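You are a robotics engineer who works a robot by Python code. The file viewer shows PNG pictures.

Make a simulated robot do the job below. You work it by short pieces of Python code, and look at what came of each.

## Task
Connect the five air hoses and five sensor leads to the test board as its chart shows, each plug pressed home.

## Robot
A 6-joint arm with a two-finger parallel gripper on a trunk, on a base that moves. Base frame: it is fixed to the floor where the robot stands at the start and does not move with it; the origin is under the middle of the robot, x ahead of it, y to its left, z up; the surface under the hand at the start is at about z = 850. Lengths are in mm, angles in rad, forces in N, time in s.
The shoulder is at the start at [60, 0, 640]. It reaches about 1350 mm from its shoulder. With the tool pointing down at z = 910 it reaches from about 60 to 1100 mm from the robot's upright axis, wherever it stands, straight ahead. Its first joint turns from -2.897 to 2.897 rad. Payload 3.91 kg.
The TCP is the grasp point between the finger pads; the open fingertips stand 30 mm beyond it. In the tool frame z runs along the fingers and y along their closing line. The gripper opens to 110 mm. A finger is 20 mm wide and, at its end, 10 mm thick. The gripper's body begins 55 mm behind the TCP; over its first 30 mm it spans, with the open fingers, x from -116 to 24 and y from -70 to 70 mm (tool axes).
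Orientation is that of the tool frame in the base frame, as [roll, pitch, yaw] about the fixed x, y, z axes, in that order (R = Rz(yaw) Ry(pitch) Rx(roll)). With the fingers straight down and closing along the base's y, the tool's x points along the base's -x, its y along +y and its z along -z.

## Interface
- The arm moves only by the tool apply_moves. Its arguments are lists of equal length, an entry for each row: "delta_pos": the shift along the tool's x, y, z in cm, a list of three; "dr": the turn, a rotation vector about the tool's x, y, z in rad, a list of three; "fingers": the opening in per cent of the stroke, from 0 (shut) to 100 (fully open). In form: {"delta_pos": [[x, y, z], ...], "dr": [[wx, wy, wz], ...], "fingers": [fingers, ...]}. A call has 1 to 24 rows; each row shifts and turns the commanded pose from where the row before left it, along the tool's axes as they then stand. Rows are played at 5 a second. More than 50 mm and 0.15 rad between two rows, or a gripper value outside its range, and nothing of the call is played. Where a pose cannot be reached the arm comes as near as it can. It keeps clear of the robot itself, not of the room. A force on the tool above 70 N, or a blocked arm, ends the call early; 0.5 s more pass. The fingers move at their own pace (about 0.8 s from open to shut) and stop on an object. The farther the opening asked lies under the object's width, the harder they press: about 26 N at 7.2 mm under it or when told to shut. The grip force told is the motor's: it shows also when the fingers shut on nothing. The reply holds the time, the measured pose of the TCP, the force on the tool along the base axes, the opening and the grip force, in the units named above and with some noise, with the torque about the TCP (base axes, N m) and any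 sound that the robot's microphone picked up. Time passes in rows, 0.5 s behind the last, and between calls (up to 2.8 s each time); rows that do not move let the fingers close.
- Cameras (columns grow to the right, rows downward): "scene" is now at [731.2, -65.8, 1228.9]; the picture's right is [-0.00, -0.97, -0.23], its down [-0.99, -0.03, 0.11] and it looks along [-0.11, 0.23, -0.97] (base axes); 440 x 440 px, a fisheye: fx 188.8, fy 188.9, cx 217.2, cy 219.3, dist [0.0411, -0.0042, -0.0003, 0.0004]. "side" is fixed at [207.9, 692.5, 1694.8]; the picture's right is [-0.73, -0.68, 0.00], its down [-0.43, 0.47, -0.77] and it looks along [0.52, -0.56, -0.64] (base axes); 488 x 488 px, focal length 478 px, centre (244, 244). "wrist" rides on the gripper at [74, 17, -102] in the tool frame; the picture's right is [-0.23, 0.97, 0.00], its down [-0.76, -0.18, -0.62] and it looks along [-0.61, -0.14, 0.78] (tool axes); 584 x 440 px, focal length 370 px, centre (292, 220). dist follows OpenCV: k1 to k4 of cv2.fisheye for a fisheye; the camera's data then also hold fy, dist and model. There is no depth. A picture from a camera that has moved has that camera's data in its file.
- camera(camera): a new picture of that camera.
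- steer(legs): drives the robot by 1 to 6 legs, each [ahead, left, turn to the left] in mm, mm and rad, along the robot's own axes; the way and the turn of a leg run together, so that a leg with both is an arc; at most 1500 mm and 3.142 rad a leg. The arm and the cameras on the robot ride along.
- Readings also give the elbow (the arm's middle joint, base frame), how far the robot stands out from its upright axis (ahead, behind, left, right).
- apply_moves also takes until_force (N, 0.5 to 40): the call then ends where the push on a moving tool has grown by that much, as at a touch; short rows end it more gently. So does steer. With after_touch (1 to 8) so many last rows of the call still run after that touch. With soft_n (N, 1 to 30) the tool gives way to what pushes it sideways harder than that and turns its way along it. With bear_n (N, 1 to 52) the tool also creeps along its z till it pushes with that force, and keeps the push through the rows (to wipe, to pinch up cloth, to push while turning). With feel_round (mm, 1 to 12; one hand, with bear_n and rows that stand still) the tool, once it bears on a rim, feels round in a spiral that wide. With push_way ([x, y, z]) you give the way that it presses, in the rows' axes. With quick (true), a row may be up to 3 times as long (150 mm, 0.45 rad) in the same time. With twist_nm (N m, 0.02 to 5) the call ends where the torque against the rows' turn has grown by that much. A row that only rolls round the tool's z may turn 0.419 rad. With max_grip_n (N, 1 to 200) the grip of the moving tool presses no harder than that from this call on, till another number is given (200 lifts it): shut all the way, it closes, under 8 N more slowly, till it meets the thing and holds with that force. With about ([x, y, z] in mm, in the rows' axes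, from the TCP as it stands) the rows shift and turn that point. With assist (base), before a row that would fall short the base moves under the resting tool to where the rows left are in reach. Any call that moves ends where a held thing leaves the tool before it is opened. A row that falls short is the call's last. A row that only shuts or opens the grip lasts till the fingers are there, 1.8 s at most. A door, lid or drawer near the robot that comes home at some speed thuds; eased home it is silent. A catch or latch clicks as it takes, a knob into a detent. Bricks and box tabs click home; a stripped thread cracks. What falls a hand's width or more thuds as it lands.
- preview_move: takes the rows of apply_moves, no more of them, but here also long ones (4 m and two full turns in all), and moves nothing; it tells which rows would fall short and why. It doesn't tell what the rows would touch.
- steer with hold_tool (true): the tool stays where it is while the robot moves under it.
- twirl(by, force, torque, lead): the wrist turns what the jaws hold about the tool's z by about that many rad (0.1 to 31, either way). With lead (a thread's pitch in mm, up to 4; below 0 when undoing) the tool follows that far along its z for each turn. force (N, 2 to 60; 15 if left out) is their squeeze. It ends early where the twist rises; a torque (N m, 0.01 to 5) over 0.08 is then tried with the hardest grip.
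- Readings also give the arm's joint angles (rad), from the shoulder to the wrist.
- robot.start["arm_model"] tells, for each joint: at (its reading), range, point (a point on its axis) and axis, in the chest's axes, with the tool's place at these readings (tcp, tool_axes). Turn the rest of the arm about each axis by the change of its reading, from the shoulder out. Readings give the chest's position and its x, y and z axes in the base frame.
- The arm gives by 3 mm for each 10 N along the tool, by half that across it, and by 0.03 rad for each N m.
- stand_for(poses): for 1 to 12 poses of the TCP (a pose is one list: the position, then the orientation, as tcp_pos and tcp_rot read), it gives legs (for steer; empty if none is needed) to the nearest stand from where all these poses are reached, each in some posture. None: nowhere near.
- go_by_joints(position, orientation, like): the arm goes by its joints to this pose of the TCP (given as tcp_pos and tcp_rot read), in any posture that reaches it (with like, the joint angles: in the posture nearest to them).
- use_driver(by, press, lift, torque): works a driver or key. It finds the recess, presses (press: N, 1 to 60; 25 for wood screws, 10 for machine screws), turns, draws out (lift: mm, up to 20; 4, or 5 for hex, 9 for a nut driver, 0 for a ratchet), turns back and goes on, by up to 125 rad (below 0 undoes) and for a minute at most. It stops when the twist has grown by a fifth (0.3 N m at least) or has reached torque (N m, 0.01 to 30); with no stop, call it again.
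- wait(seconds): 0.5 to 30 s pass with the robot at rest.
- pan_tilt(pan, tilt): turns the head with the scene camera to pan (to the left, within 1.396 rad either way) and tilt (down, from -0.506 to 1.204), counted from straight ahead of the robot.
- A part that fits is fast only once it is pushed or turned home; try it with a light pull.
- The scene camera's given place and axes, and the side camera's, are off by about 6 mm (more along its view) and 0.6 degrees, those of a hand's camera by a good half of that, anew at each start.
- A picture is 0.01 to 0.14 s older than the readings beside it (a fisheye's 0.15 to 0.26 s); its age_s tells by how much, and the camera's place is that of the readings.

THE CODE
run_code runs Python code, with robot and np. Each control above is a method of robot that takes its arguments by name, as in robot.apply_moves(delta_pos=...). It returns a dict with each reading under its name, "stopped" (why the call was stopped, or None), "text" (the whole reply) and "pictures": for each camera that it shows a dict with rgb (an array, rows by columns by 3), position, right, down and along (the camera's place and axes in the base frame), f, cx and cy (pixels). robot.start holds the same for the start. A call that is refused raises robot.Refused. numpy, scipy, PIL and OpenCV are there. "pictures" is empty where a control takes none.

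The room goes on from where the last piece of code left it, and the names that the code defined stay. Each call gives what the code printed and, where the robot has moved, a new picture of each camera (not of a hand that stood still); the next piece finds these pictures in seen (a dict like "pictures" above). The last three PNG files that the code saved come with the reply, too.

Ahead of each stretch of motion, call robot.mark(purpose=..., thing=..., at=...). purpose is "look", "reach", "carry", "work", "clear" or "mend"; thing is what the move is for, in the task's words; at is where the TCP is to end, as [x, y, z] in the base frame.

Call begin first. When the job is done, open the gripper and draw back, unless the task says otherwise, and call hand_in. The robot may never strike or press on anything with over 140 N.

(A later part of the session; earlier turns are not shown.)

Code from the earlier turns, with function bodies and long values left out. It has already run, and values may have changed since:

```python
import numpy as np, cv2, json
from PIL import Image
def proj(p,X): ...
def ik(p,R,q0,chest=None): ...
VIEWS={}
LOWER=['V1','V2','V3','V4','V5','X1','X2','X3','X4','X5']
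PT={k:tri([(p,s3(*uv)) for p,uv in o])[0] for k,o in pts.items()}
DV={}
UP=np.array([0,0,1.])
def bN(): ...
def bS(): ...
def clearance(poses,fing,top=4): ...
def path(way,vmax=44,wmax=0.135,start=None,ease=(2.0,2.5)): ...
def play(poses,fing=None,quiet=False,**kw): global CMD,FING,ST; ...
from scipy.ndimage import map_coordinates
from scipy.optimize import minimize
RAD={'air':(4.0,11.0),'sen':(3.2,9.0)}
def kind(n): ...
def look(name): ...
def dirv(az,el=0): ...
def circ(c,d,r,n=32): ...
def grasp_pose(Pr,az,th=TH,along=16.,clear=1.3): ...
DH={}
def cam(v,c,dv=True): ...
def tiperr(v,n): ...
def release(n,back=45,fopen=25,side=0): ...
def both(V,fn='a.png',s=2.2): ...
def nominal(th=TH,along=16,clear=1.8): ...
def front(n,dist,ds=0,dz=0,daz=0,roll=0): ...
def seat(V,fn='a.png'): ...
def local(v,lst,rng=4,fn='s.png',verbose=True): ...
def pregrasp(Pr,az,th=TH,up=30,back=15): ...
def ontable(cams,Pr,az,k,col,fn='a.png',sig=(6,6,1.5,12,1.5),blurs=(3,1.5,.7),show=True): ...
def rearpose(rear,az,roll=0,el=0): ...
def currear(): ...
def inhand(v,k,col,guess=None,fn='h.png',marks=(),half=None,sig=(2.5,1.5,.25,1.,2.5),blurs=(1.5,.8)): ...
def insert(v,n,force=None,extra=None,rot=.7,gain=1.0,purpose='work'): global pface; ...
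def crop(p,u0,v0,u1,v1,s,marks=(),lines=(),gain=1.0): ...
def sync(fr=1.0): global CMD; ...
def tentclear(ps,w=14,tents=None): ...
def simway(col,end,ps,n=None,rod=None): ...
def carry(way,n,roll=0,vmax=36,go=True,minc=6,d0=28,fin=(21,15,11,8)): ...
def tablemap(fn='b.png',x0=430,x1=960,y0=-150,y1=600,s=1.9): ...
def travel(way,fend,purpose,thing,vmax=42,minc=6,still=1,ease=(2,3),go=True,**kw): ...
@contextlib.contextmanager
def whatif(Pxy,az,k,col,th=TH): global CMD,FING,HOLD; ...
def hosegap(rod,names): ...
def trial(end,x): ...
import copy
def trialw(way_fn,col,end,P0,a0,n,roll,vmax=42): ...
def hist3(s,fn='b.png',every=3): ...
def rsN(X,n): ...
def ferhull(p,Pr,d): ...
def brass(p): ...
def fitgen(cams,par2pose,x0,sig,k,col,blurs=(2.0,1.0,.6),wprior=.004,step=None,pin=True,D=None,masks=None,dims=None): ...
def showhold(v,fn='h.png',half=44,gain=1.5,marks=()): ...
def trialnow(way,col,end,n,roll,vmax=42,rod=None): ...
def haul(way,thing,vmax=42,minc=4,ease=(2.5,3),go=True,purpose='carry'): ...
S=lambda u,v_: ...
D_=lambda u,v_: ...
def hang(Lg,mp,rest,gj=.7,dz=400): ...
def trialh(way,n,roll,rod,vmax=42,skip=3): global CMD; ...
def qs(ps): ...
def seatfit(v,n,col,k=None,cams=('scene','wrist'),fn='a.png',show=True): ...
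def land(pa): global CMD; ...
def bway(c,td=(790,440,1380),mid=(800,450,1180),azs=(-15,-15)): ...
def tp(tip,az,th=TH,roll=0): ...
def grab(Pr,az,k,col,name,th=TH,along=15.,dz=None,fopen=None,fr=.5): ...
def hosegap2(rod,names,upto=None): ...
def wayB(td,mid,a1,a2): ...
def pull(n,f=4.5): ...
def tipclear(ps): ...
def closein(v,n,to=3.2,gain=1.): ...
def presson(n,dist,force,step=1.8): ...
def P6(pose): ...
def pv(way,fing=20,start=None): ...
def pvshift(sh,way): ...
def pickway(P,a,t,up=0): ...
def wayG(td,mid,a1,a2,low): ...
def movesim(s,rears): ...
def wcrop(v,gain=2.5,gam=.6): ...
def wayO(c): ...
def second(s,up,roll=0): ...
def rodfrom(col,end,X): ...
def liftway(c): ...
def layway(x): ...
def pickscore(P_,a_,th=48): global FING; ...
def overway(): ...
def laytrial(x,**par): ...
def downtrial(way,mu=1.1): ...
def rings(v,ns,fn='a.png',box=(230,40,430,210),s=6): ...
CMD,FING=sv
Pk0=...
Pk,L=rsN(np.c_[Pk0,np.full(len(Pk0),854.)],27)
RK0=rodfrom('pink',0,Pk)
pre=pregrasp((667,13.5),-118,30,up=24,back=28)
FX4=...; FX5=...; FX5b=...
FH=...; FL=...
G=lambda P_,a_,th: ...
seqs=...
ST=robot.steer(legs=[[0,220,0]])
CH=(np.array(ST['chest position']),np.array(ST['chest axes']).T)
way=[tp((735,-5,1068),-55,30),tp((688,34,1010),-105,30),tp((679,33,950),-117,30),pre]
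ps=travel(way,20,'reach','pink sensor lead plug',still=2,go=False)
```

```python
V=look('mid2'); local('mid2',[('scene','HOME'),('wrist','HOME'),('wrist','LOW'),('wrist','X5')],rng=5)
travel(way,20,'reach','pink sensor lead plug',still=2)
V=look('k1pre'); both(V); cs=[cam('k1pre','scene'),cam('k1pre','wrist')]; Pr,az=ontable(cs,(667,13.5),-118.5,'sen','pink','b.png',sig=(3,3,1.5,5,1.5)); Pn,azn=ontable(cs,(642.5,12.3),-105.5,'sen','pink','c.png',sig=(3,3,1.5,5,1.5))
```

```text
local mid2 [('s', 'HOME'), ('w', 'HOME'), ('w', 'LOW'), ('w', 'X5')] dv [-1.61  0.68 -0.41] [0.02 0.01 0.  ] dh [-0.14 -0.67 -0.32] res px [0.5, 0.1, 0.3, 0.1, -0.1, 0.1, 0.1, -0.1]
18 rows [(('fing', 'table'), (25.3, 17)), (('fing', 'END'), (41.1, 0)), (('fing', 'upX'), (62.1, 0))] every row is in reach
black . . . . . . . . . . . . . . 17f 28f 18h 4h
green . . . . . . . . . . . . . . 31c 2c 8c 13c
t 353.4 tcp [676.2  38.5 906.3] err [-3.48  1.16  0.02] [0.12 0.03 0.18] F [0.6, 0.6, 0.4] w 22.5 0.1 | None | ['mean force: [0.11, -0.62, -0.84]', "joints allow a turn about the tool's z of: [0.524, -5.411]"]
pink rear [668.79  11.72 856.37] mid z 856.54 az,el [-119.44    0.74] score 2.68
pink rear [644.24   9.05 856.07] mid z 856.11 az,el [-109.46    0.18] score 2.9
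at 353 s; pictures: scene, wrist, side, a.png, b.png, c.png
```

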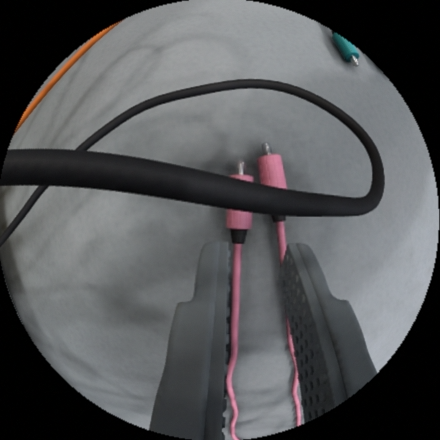

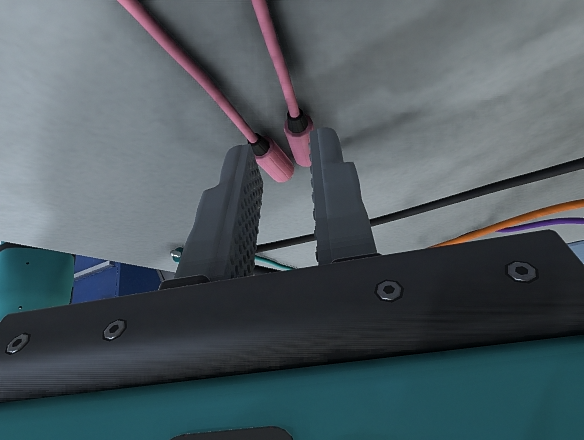

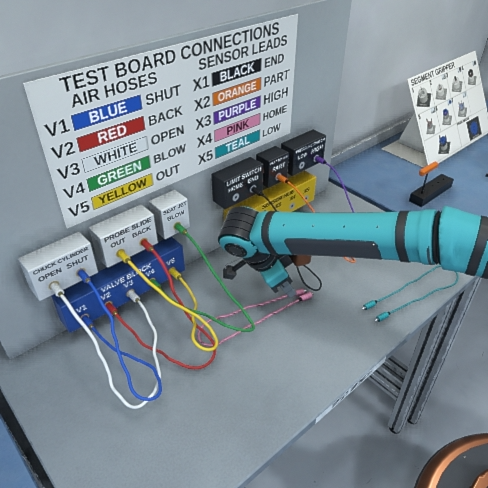

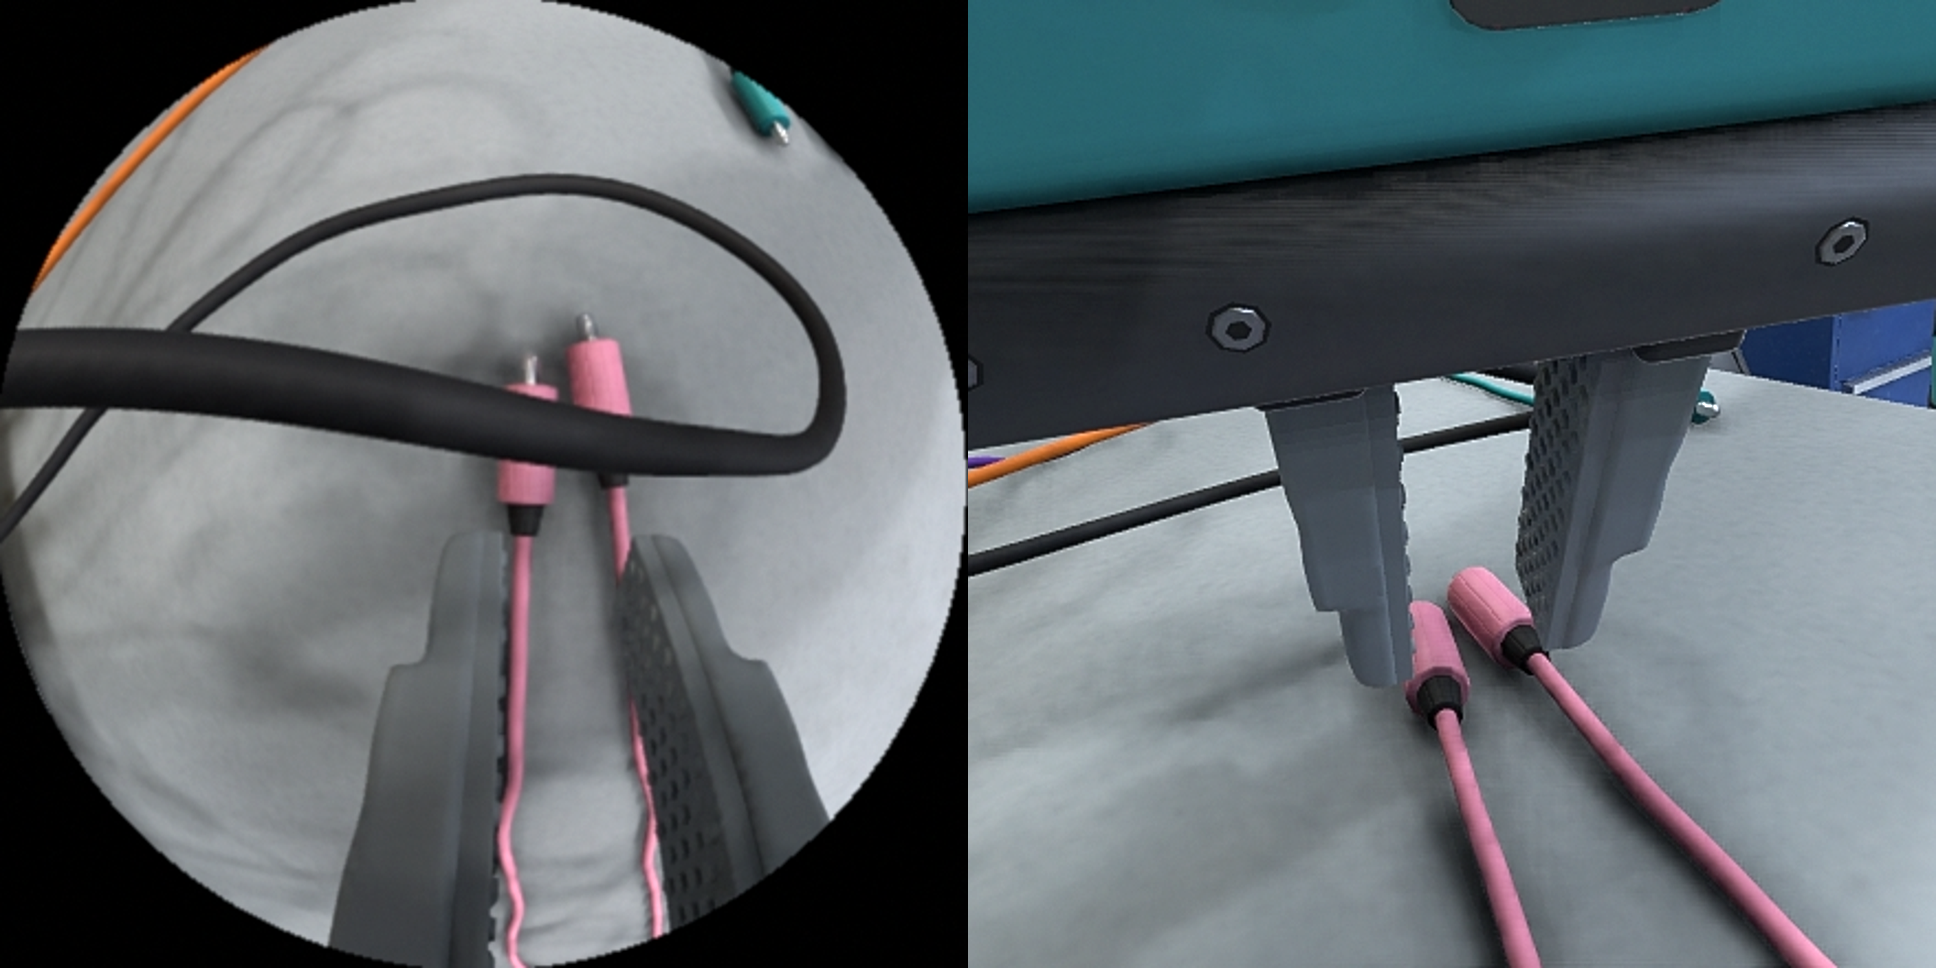

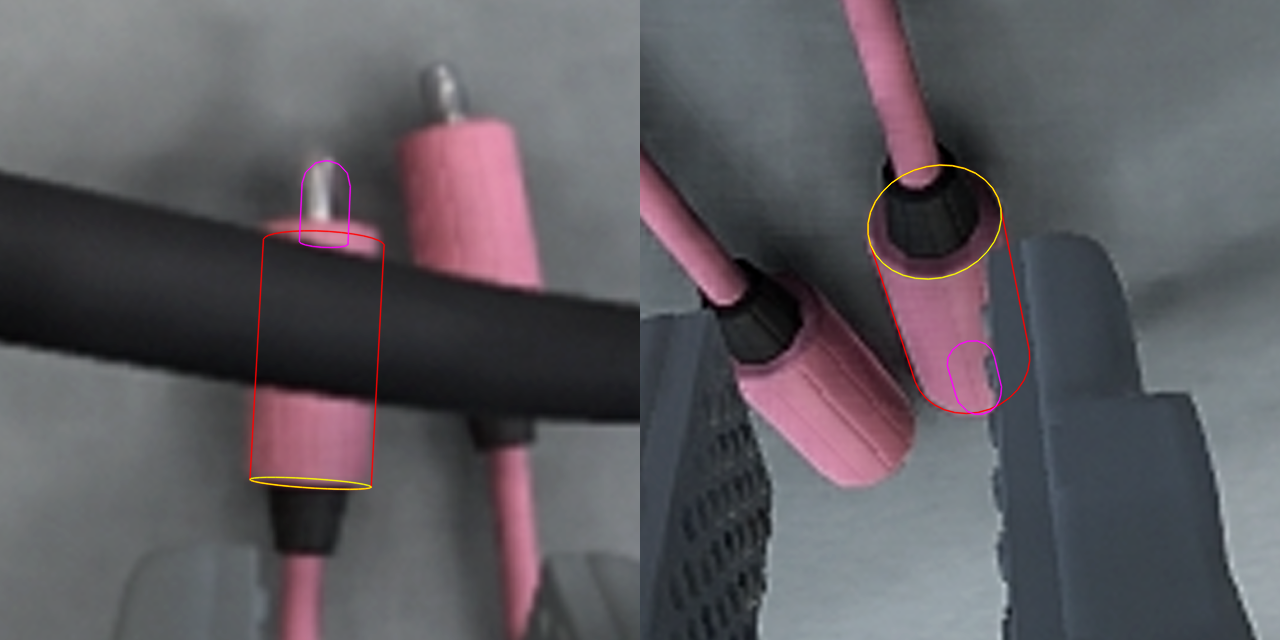

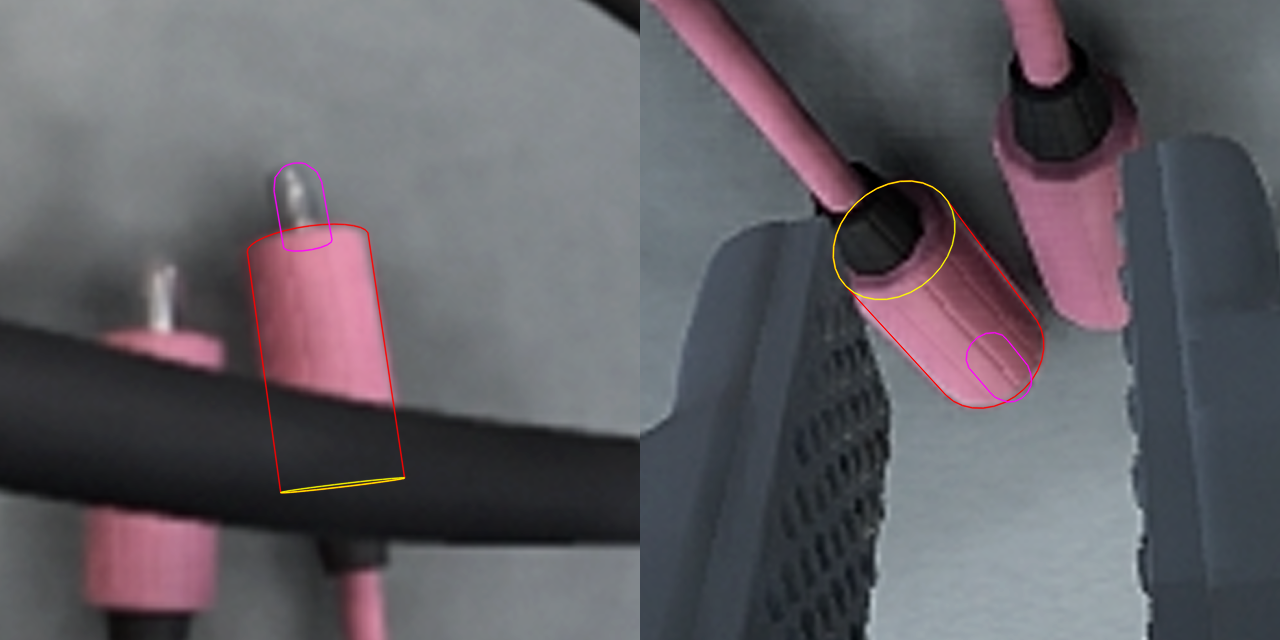

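```python
def grablow(Pr,az,k,col,name,th,along,fopen,off=0,fr=.8,pre=((20,6),(8,.8))):
    d=dirv(az); lat=np.array([-d[1],d[0],0]); pg,Rg=grasp_pose(Pr+off*lat,az,th,along,clear=1.6); sync(fr)
    ps=path([(pg-b*d+u*UP,Rg) for b,u in pre]+[(pg,Rg)],vmax=11); print(len(ps),clearance(ps,fopen,3)); tentclear(ps,fopen*1.1)
    robot.mark(purpose='reach',thing=f"{col} sensor lead plug",at=pg.tolist())
    r=play(ps+[ps[-1]]*4,[fopen]*len(ps)+[0]*4); look(name)
    print(inhand(name,k,col,guess=nominal(th,along))); sync(); return r
r=grablow(Pr+.6*dirv(az),-118.8,'sen','pink','k1held',30,12.5,17.4,off=1.6); both(VIEWS['k1held'])
```

```text
6 [(('fing', 'table'), (1.6, 5)), (('wcam', 'table'), (67.4, 5)), (('body', 'table'), (68.2, 5))]
black 1h -7h -12h -9h -7h -5h
green 13c 19c 25c 32c 37c .
t 355.9 tcp [672.9  12.8 884.4] err [1.8  0.19 1.82] [-0.11  0.44 -0.08] F [0.4, 0.6, 2.1] w 12.5 25.8 | None | ['mean force: [-0.11, 0.28, 2.28]', "joints allow a turn about the tool's z of: [0.524, -5.411]"]
change fwd,up,side,yaw,pitch [ 0.41 -2.13 -0.16  2.38  2.28] score 2.48
hold rear [11.63 -0.49 25.99] tilt 27.7 yaw 2.4
(array([670.85,  10.42, 856.09]), array([-116.5,    2.6]))
at 356 s; pictures: scene, wrist, side, h.png, a.png
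```

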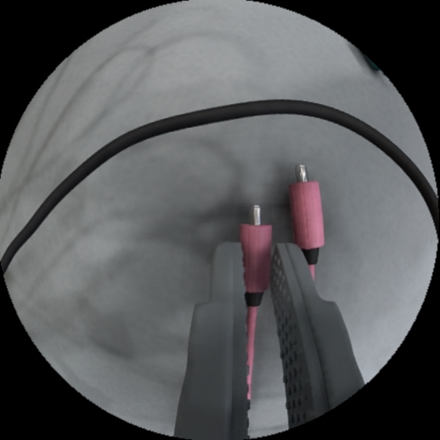

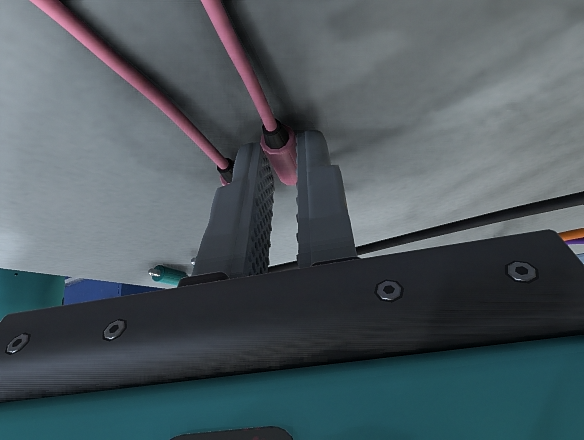

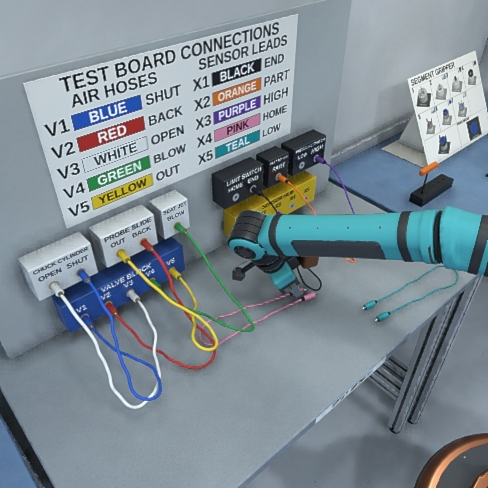

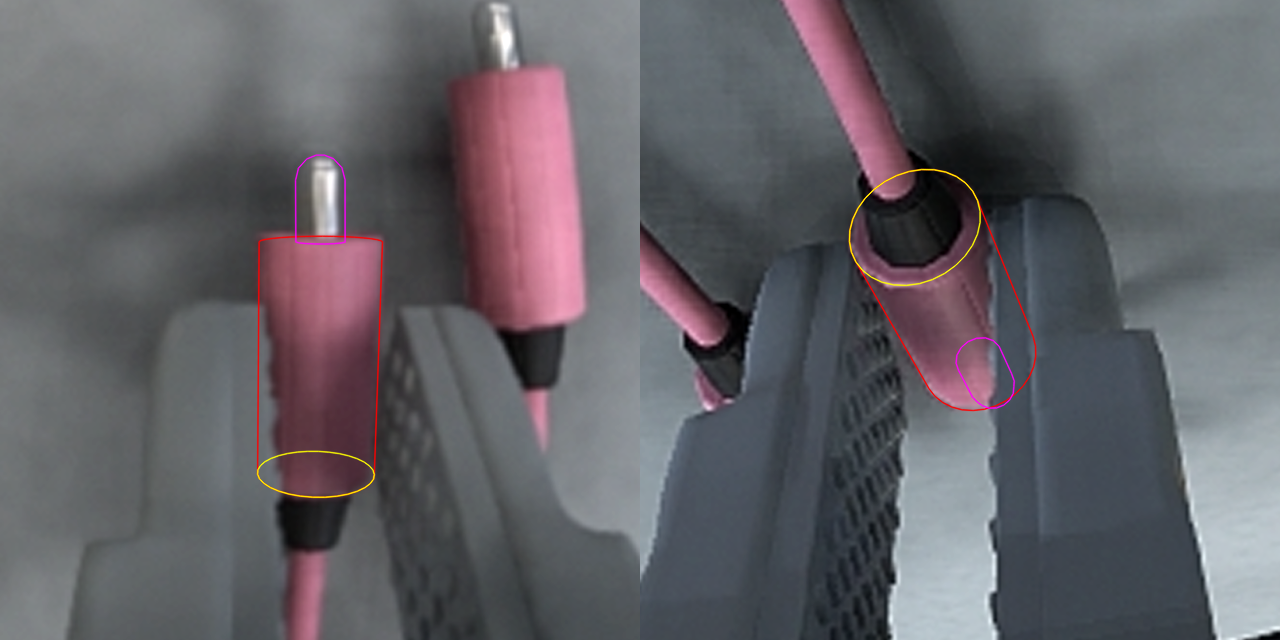

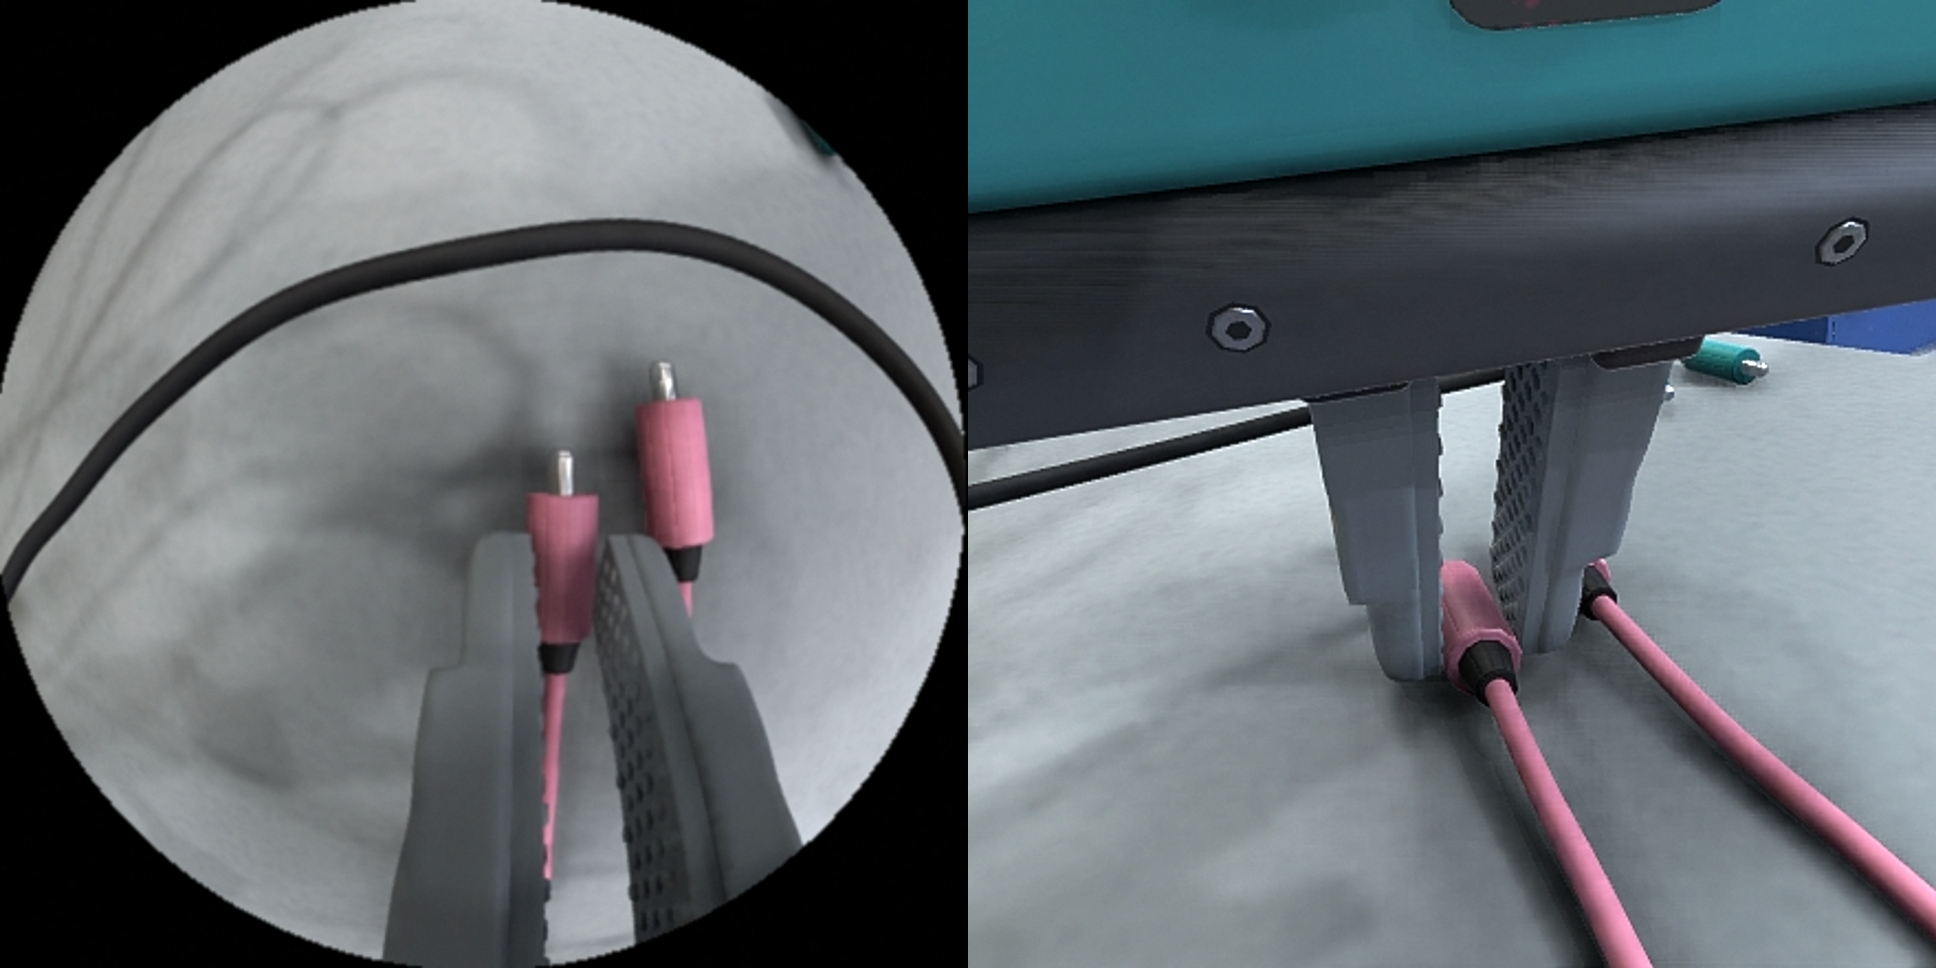

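```python
print(clearance([front('HOME',-9.5)],12,3))
c=currear(); S_=[]
for way in ([rearpose(c+[7,13,5],-116,0,2),rearpose([683,42,900],-110),rearpose([690,52,985],-68),front('HOME',85,18,0,-14)],
            [rearpose(c+[7,13,5],-116,0,2),rearpose([683,42,900],-108),rearpose([672,52,990],-45),front('HOME',100,18,0,-4)]):
    ps=carry(way,'HOME',0,go=False,minc=4); S_.append(simway('pink',0,ps,'HOME',rod=copy.deepcopy(RK0))); print(S_[-1].loose())
```

```text
[(('fing', 'upX'), (5.3, 0)), (('head', 'board'), (21.1, 0)), (('fing', 'END'), (28.5, 0))]
21 rows [(('fing', 'table'), (7.6, 0)), (('fing', 'upX'), (22.8, 20)), (('fing', 'END'), (30.0, 20))] every row is in reach
black -8h 8h 34p 19p 9p 6p 12p 21p 31p . . . . . . 39f 30f 30f 30f 30f 31f
green 29c 7c 5c 26c . . . . . . . . . . . . . . . . .
(array([630.52,   0.17, 853.44]), np.float64(-114.30587082928935))
22 rows [(('fing', 'table'), (7.7, 0)), (('fing', 'upX'), (22.8, 21)), (('fing', 'END'), (30.0, 21))] every row is in reach
black -8h 9h 31h 25p 16p 9p 6p 8p 15p 22p 32p . . . . . 38f 30f 30f 30f 30f 31f
green 28c 5c 5c 25c . . . . . . . . . . . . . . . . . .
(array([630.42,  -1.81, 853.43]), np.float64(-113.83625094233376))
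at 356 s; pictures: scene, wrist, side
```

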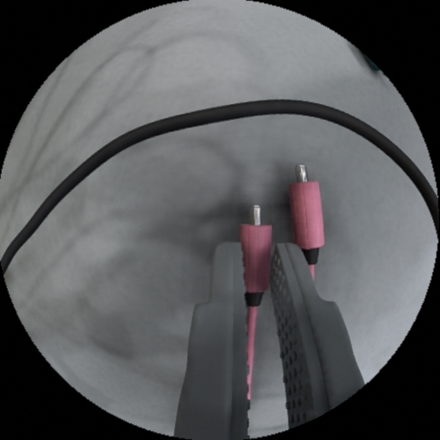

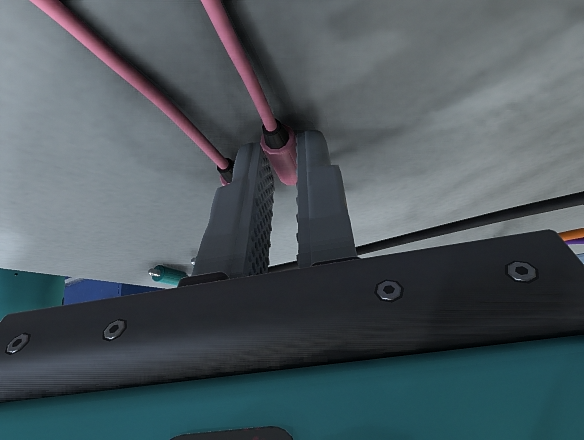

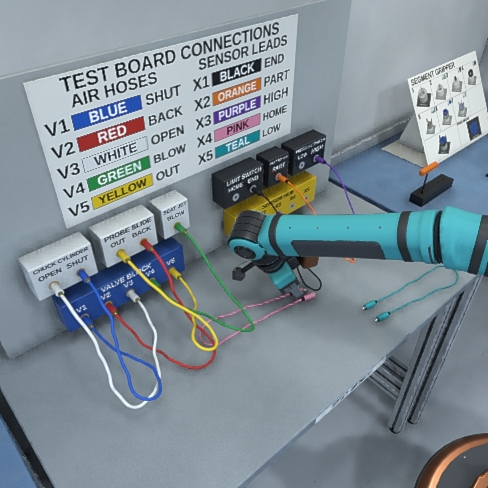

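```python
way=[rearpose(c+[7,13,5],-116,0,2),rearpose([683,45,900],-109),rearpose([694,64,985],-66),front('HOME',85,22,0,-14)]
carry(way,'HOME',0,minc=4)
V=look('ma'); both(V)
DV['ma']=np.r_[-1.8,.3,-.3,0,0,0]
local('ma',[('scene','HOME'),('wrist','PART')][:1],rng=9)
print(inhand('ma','sen','pink',marks=[PT['HOME']],half=40,sig=(1.5,1,.25,1.5,2.5))); print(tiperr('ma','HOME'))
```

```text
21 rows [(('fing', 'table'), (7.6, 0)), (('fing', 'upX'), (22.8, 20)), (('fing', 'END'), (30.0, 20))] every row is in reach
black -8h 7h 33h 24p 17p 16p 23p 31p . . . . . . . 40f 30f 30f 30f 30f 31f
green 29c 6c 1c 23c . . . . . . . . . . . . . . . . .
t 360.8 tcp [ 827.7   -4.6 1057. ] err [-1.35 -0.07 -0.97] [ 0.05 -0.54  0.04] F [0.3, -0.2, 0.2] w 12.2 26.0 | None | ["joints allow a turn about the tool's z of: [2.618, -3.316]"]
local ma [] dv [0. 0. 0.] [0. 0. 0.] dh [0. 0. 0.] res px []
change fwd,up,side,yaw,pitch [ 0.14  0.16  0.11  1.3  -0.08] score 3.02
hold rear [11.43 -0.07 25.9 ] tilt 27.8 yaw 1.3
(array([ 829.86,   -4.94, 1028.77]), array([-7.4,  0.4]))
[-8.92 -0.41 -0.49]
at 361 s; pictures: scene, wrist, side, a.png, s.png, h.png
```

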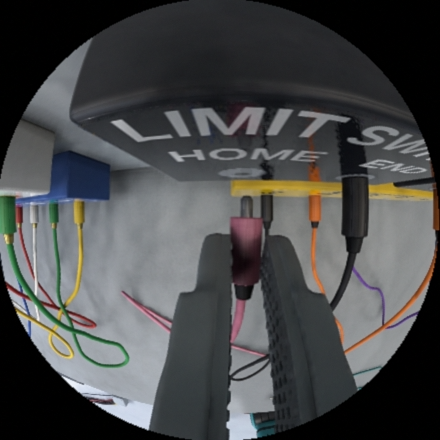

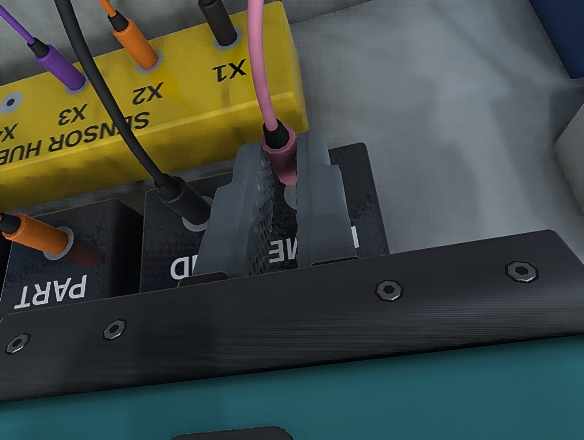

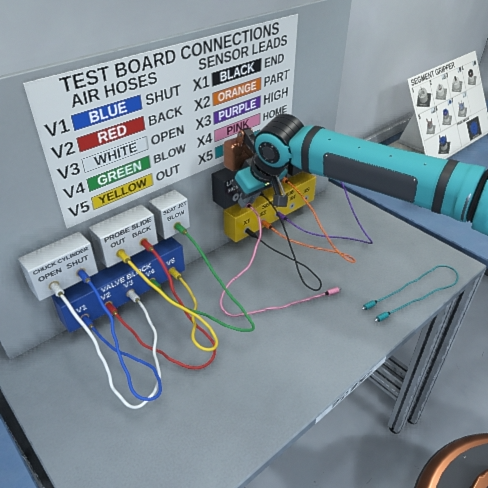

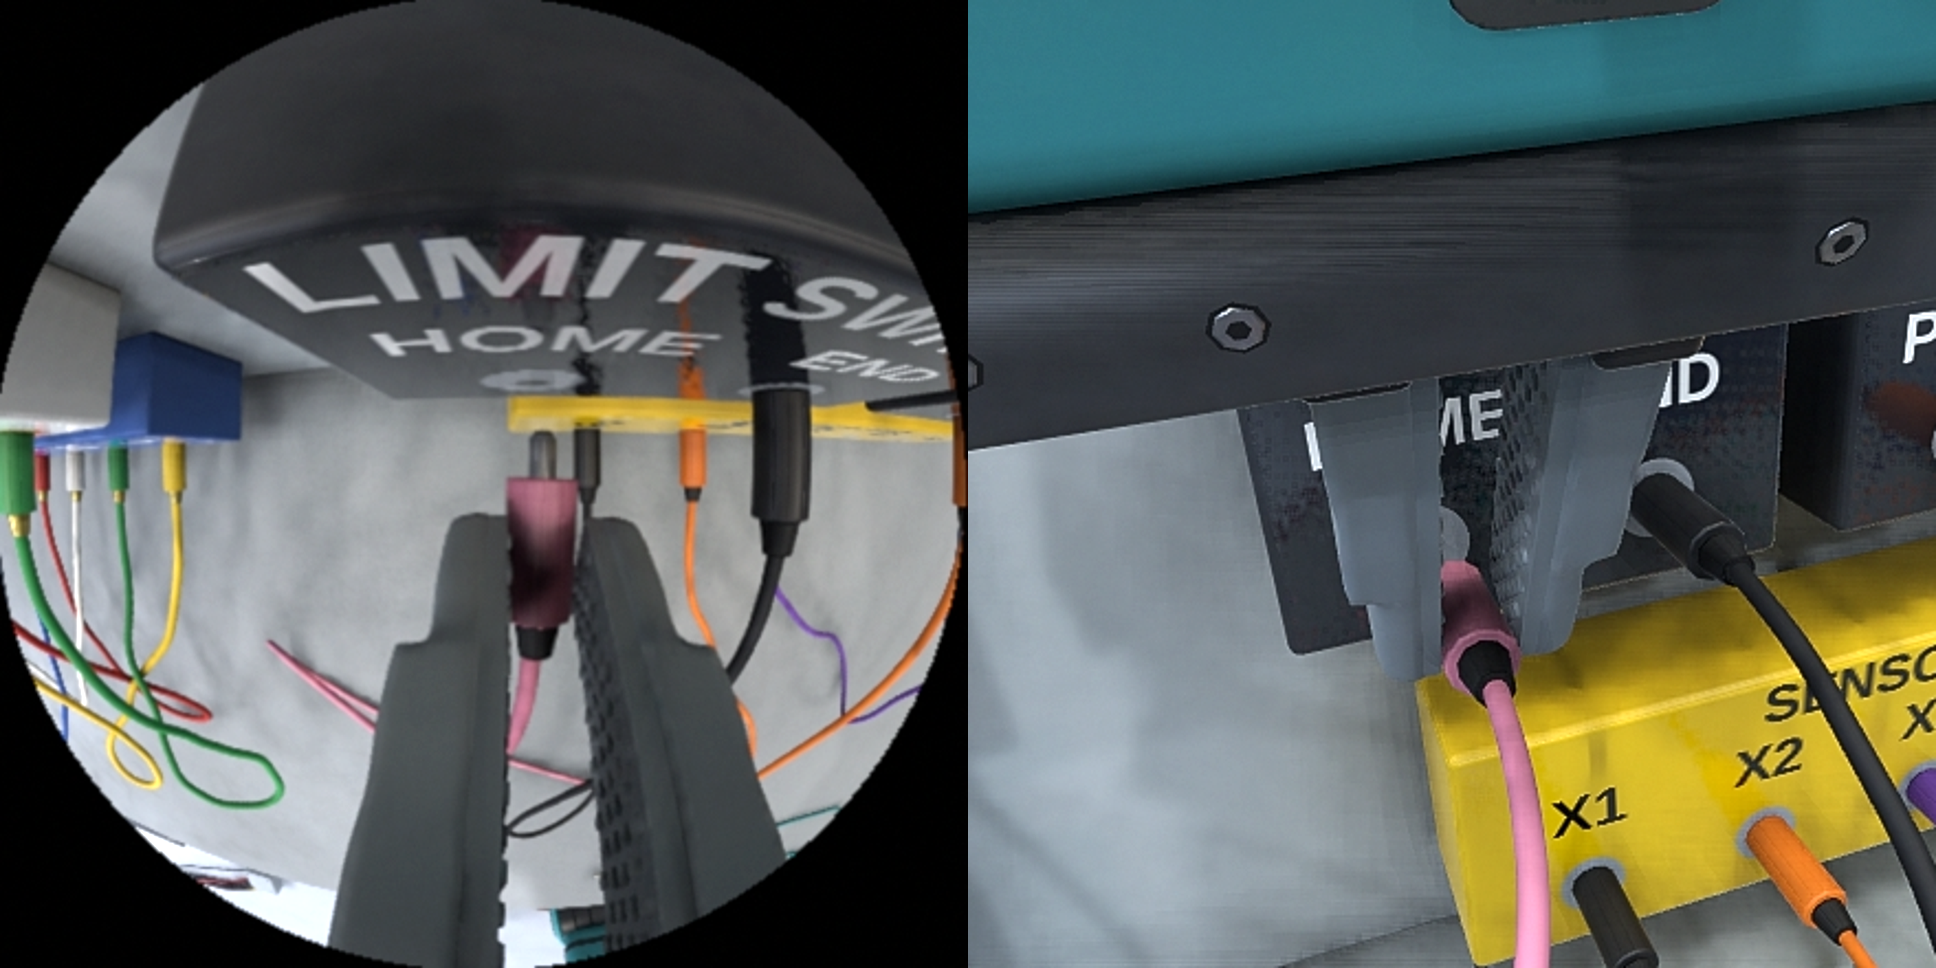

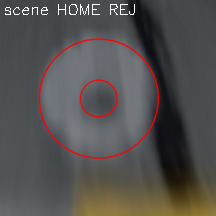

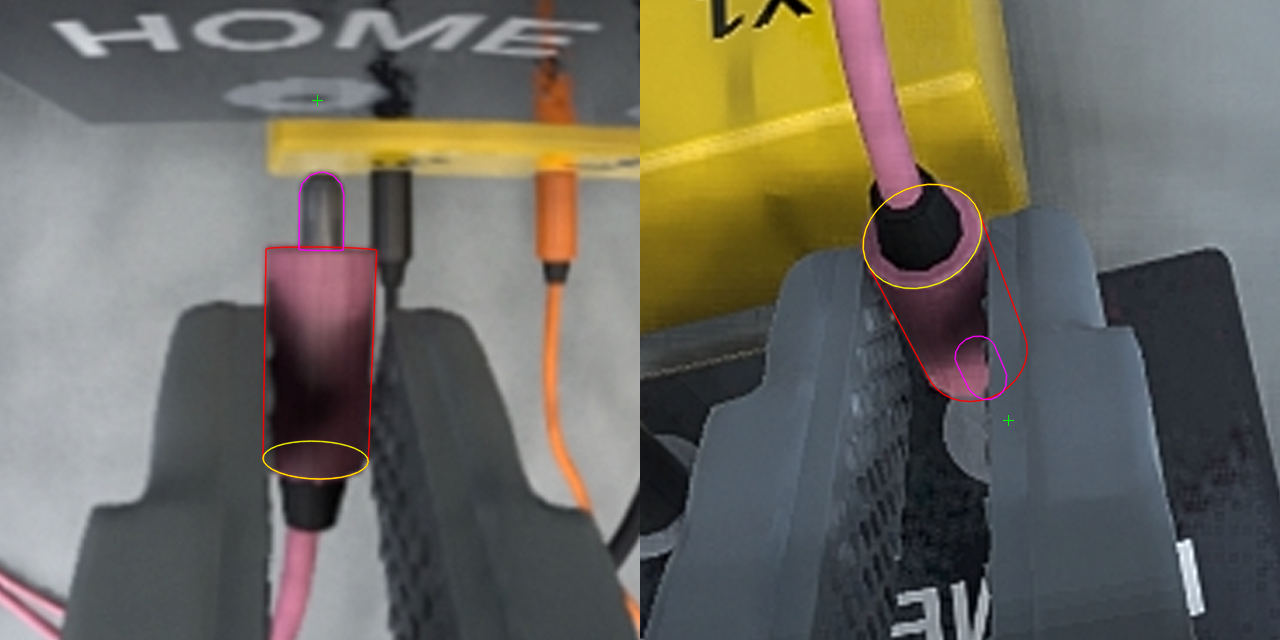

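```python
print(RAD)
def ringfit(v,lst,x0=(0,0,0)):
    V=VIEWS[v]; an=np.linspace(0,2*np.pi,120,endpoint=False); E=np.outer(np.cos(an),bS())+np.outer(np.sin(an),UP); ims={}
    for c,n in lst:
        w=np.array([-.2,-.1,1.]) if n in LOWER else np.array([.4,.4,.2]); ims[c,n]=cv2.GaussianBlur(V['pics'][c]['rgb'].astype('f4')@w.astype('f4'),(0,0),.6)
    DH[v]=np.zeros(3)
    def sc(x):
        DV[v]=np.r_[x[:3],0,0,0]; DH[v]=x[3:]; t=0; P={c:cam(v,c) for c in set(c for c,n in lst)}
        for c,n in lst:
            R_=RAD[kind(n)][1]; a=proj(P[c],PT[n]+R_*E); b=proj(P[c],PT[n]+(R_+.3)*E); u=(b-a); tg=np.roll(a,-1,0)-np.roll(a,1,0); nn=np.c_[tg[:,1],-tg[:,0]]; nn/=np.linalg.norm(nn,axis=1)[:,None]; nn*=np.sign((nn*u).sum(1))[:,None]
            g=lambda q:map_coordinates(ims[c,n],[q[:,1]-.5,q[:,0]-.5],order=3,mode='nearest',prefilter=False); dd=g(a-.7*nn)-g(a+.7*nn); t+=(np.clip(dd,0,None)**.8).mean()*(3 if c=='scene' else 1)
        return -t+.5*(x[3:]**2).sum()
    x0=np.r_[x0,0,0,0]; o=minimize(sc,x0,method='Nelder-Mead',options=dict(initial_simplex=x0+np.r_[np.zeros((1,6)),np.eye(6)*.6],xatol=.02,fatol=.01,maxfev=1500)); sc(o.x); print('ringfit',o.x.round(2),round(o.fun,1))
    c_=lambda X:np.r_[X,X[:1]]; out=[]
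    for c,n in lst:
        p=cam(v,c); uv=proj(p,PT[n])[0].round().astype(int); out.append(crop(p,uv[0]-30,uv[1]-30,uv[0]+30,uv[1]+30,5,gain=1.4,lines=[c_(circ(PT[n],bN(),RAD[kind(n)][1]))]))
    Image.fromarray(np.hstack([o_[:300,:300] for o_ in out if o_.shape[0]>=300 and o_.shape[1]>=300])).save('s.png')
ringfit('ma',[('scene','HOME'),('wrist','HOME'),('wrist','END'),('wrist','PART'),('wrist','X1'),('wrist','X2')],(-.8,1,0))
print(inhand('ma','sen','pink',marks=[PT['HOME']],half=40,sig=(1.5,1,.25,1.5,2.5))); print(tiperr('ma','HOME'))
```

```text
{'air': (3.55, 10.05), 'sen': (3.12, 10.05)}
ringfit [-0.55 -0.17  0.16 -0.12 -0.9   0.26] -84.8
change fwd,up,side,yaw,pitch [ 0.1  -0.29 -0.32 -0.2  -1.1 ] score 2.95
hold rear [11.4  -0.3  26.07] tilt 28.9 yaw -0.2
(array([ 829.38,   -5.35, 1028.79]), array([-8.9, -0.7]))
[-9.39 -1.82 -1.17]
at 361 s; pictures: s.png, h.png
```

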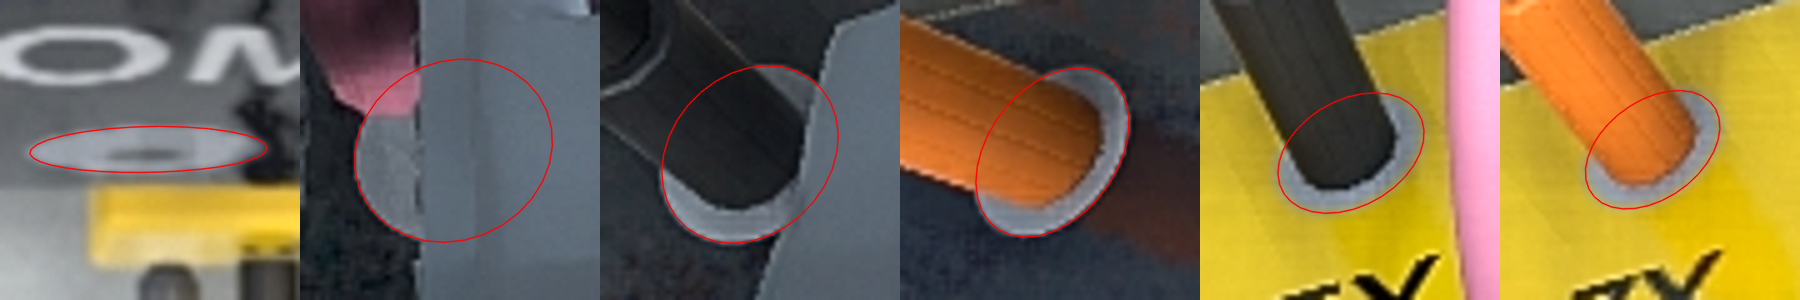

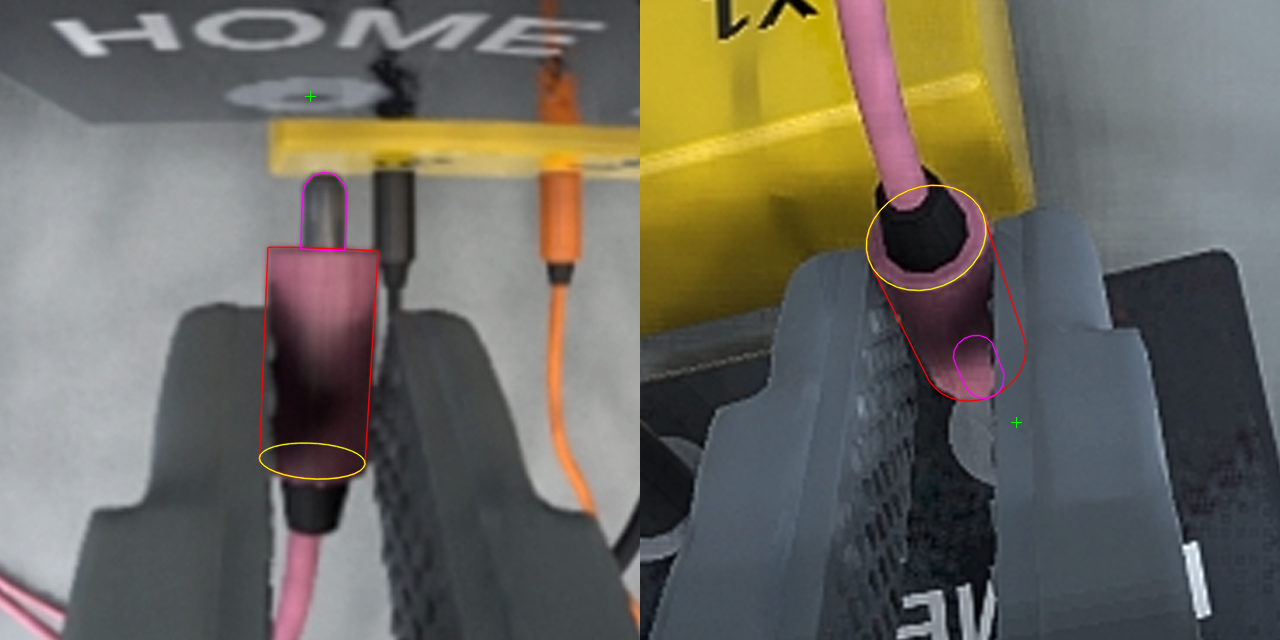

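```python
r,dep=insert('ma','HOME',gain=.9)
if 'snap' in r['text']: pull('HOME')
V=look('mb'); seat(V); tablemap('b.png',380,960,-450,420,1.5)
```

```text
err [-9.39 -1.64 -1.05] turn [-0.05 -0.46  1.77] 10 rows
t 363.0 tcp [ 847.7   -6.7 1058.8] err [-4.52  0.18  1.06] [ 0.09  0.8  -0.05] F [-13.0, 3.0, -1.8] w 12.2 26.6 | None | ["joints allow a turn about the tool's z of: [2.618, -3.142]", 'heard: snap']
depth [10.99 -0.32  1.06] of 9.5
t 364.8 tcp [ 846.9   -6.9 1058.2] err [10.04 -1.4  -0.6 ] [ 0.03 -0.99  0.31] F [0.4, 2.7, -0.5] w 12.2 26.2 | stopped in row 6: the force on the tool changed by as much as was asked; the commanded pose now lies on the row's line, as far along as the tool got | ["joints allow a turn about the tool's z of: [2.618, -3.142]", "stopped in row 6: the force on the tool changed by as much as was asked; the commanded pose now lies on the row's line, as far along as the tool got"]
pull: moved [-0.77 -0.29 -0.6 ] force along n -13.3 -> 0.1
at 365 s; pictures: scene, wrist, side, a.png, b.png
```

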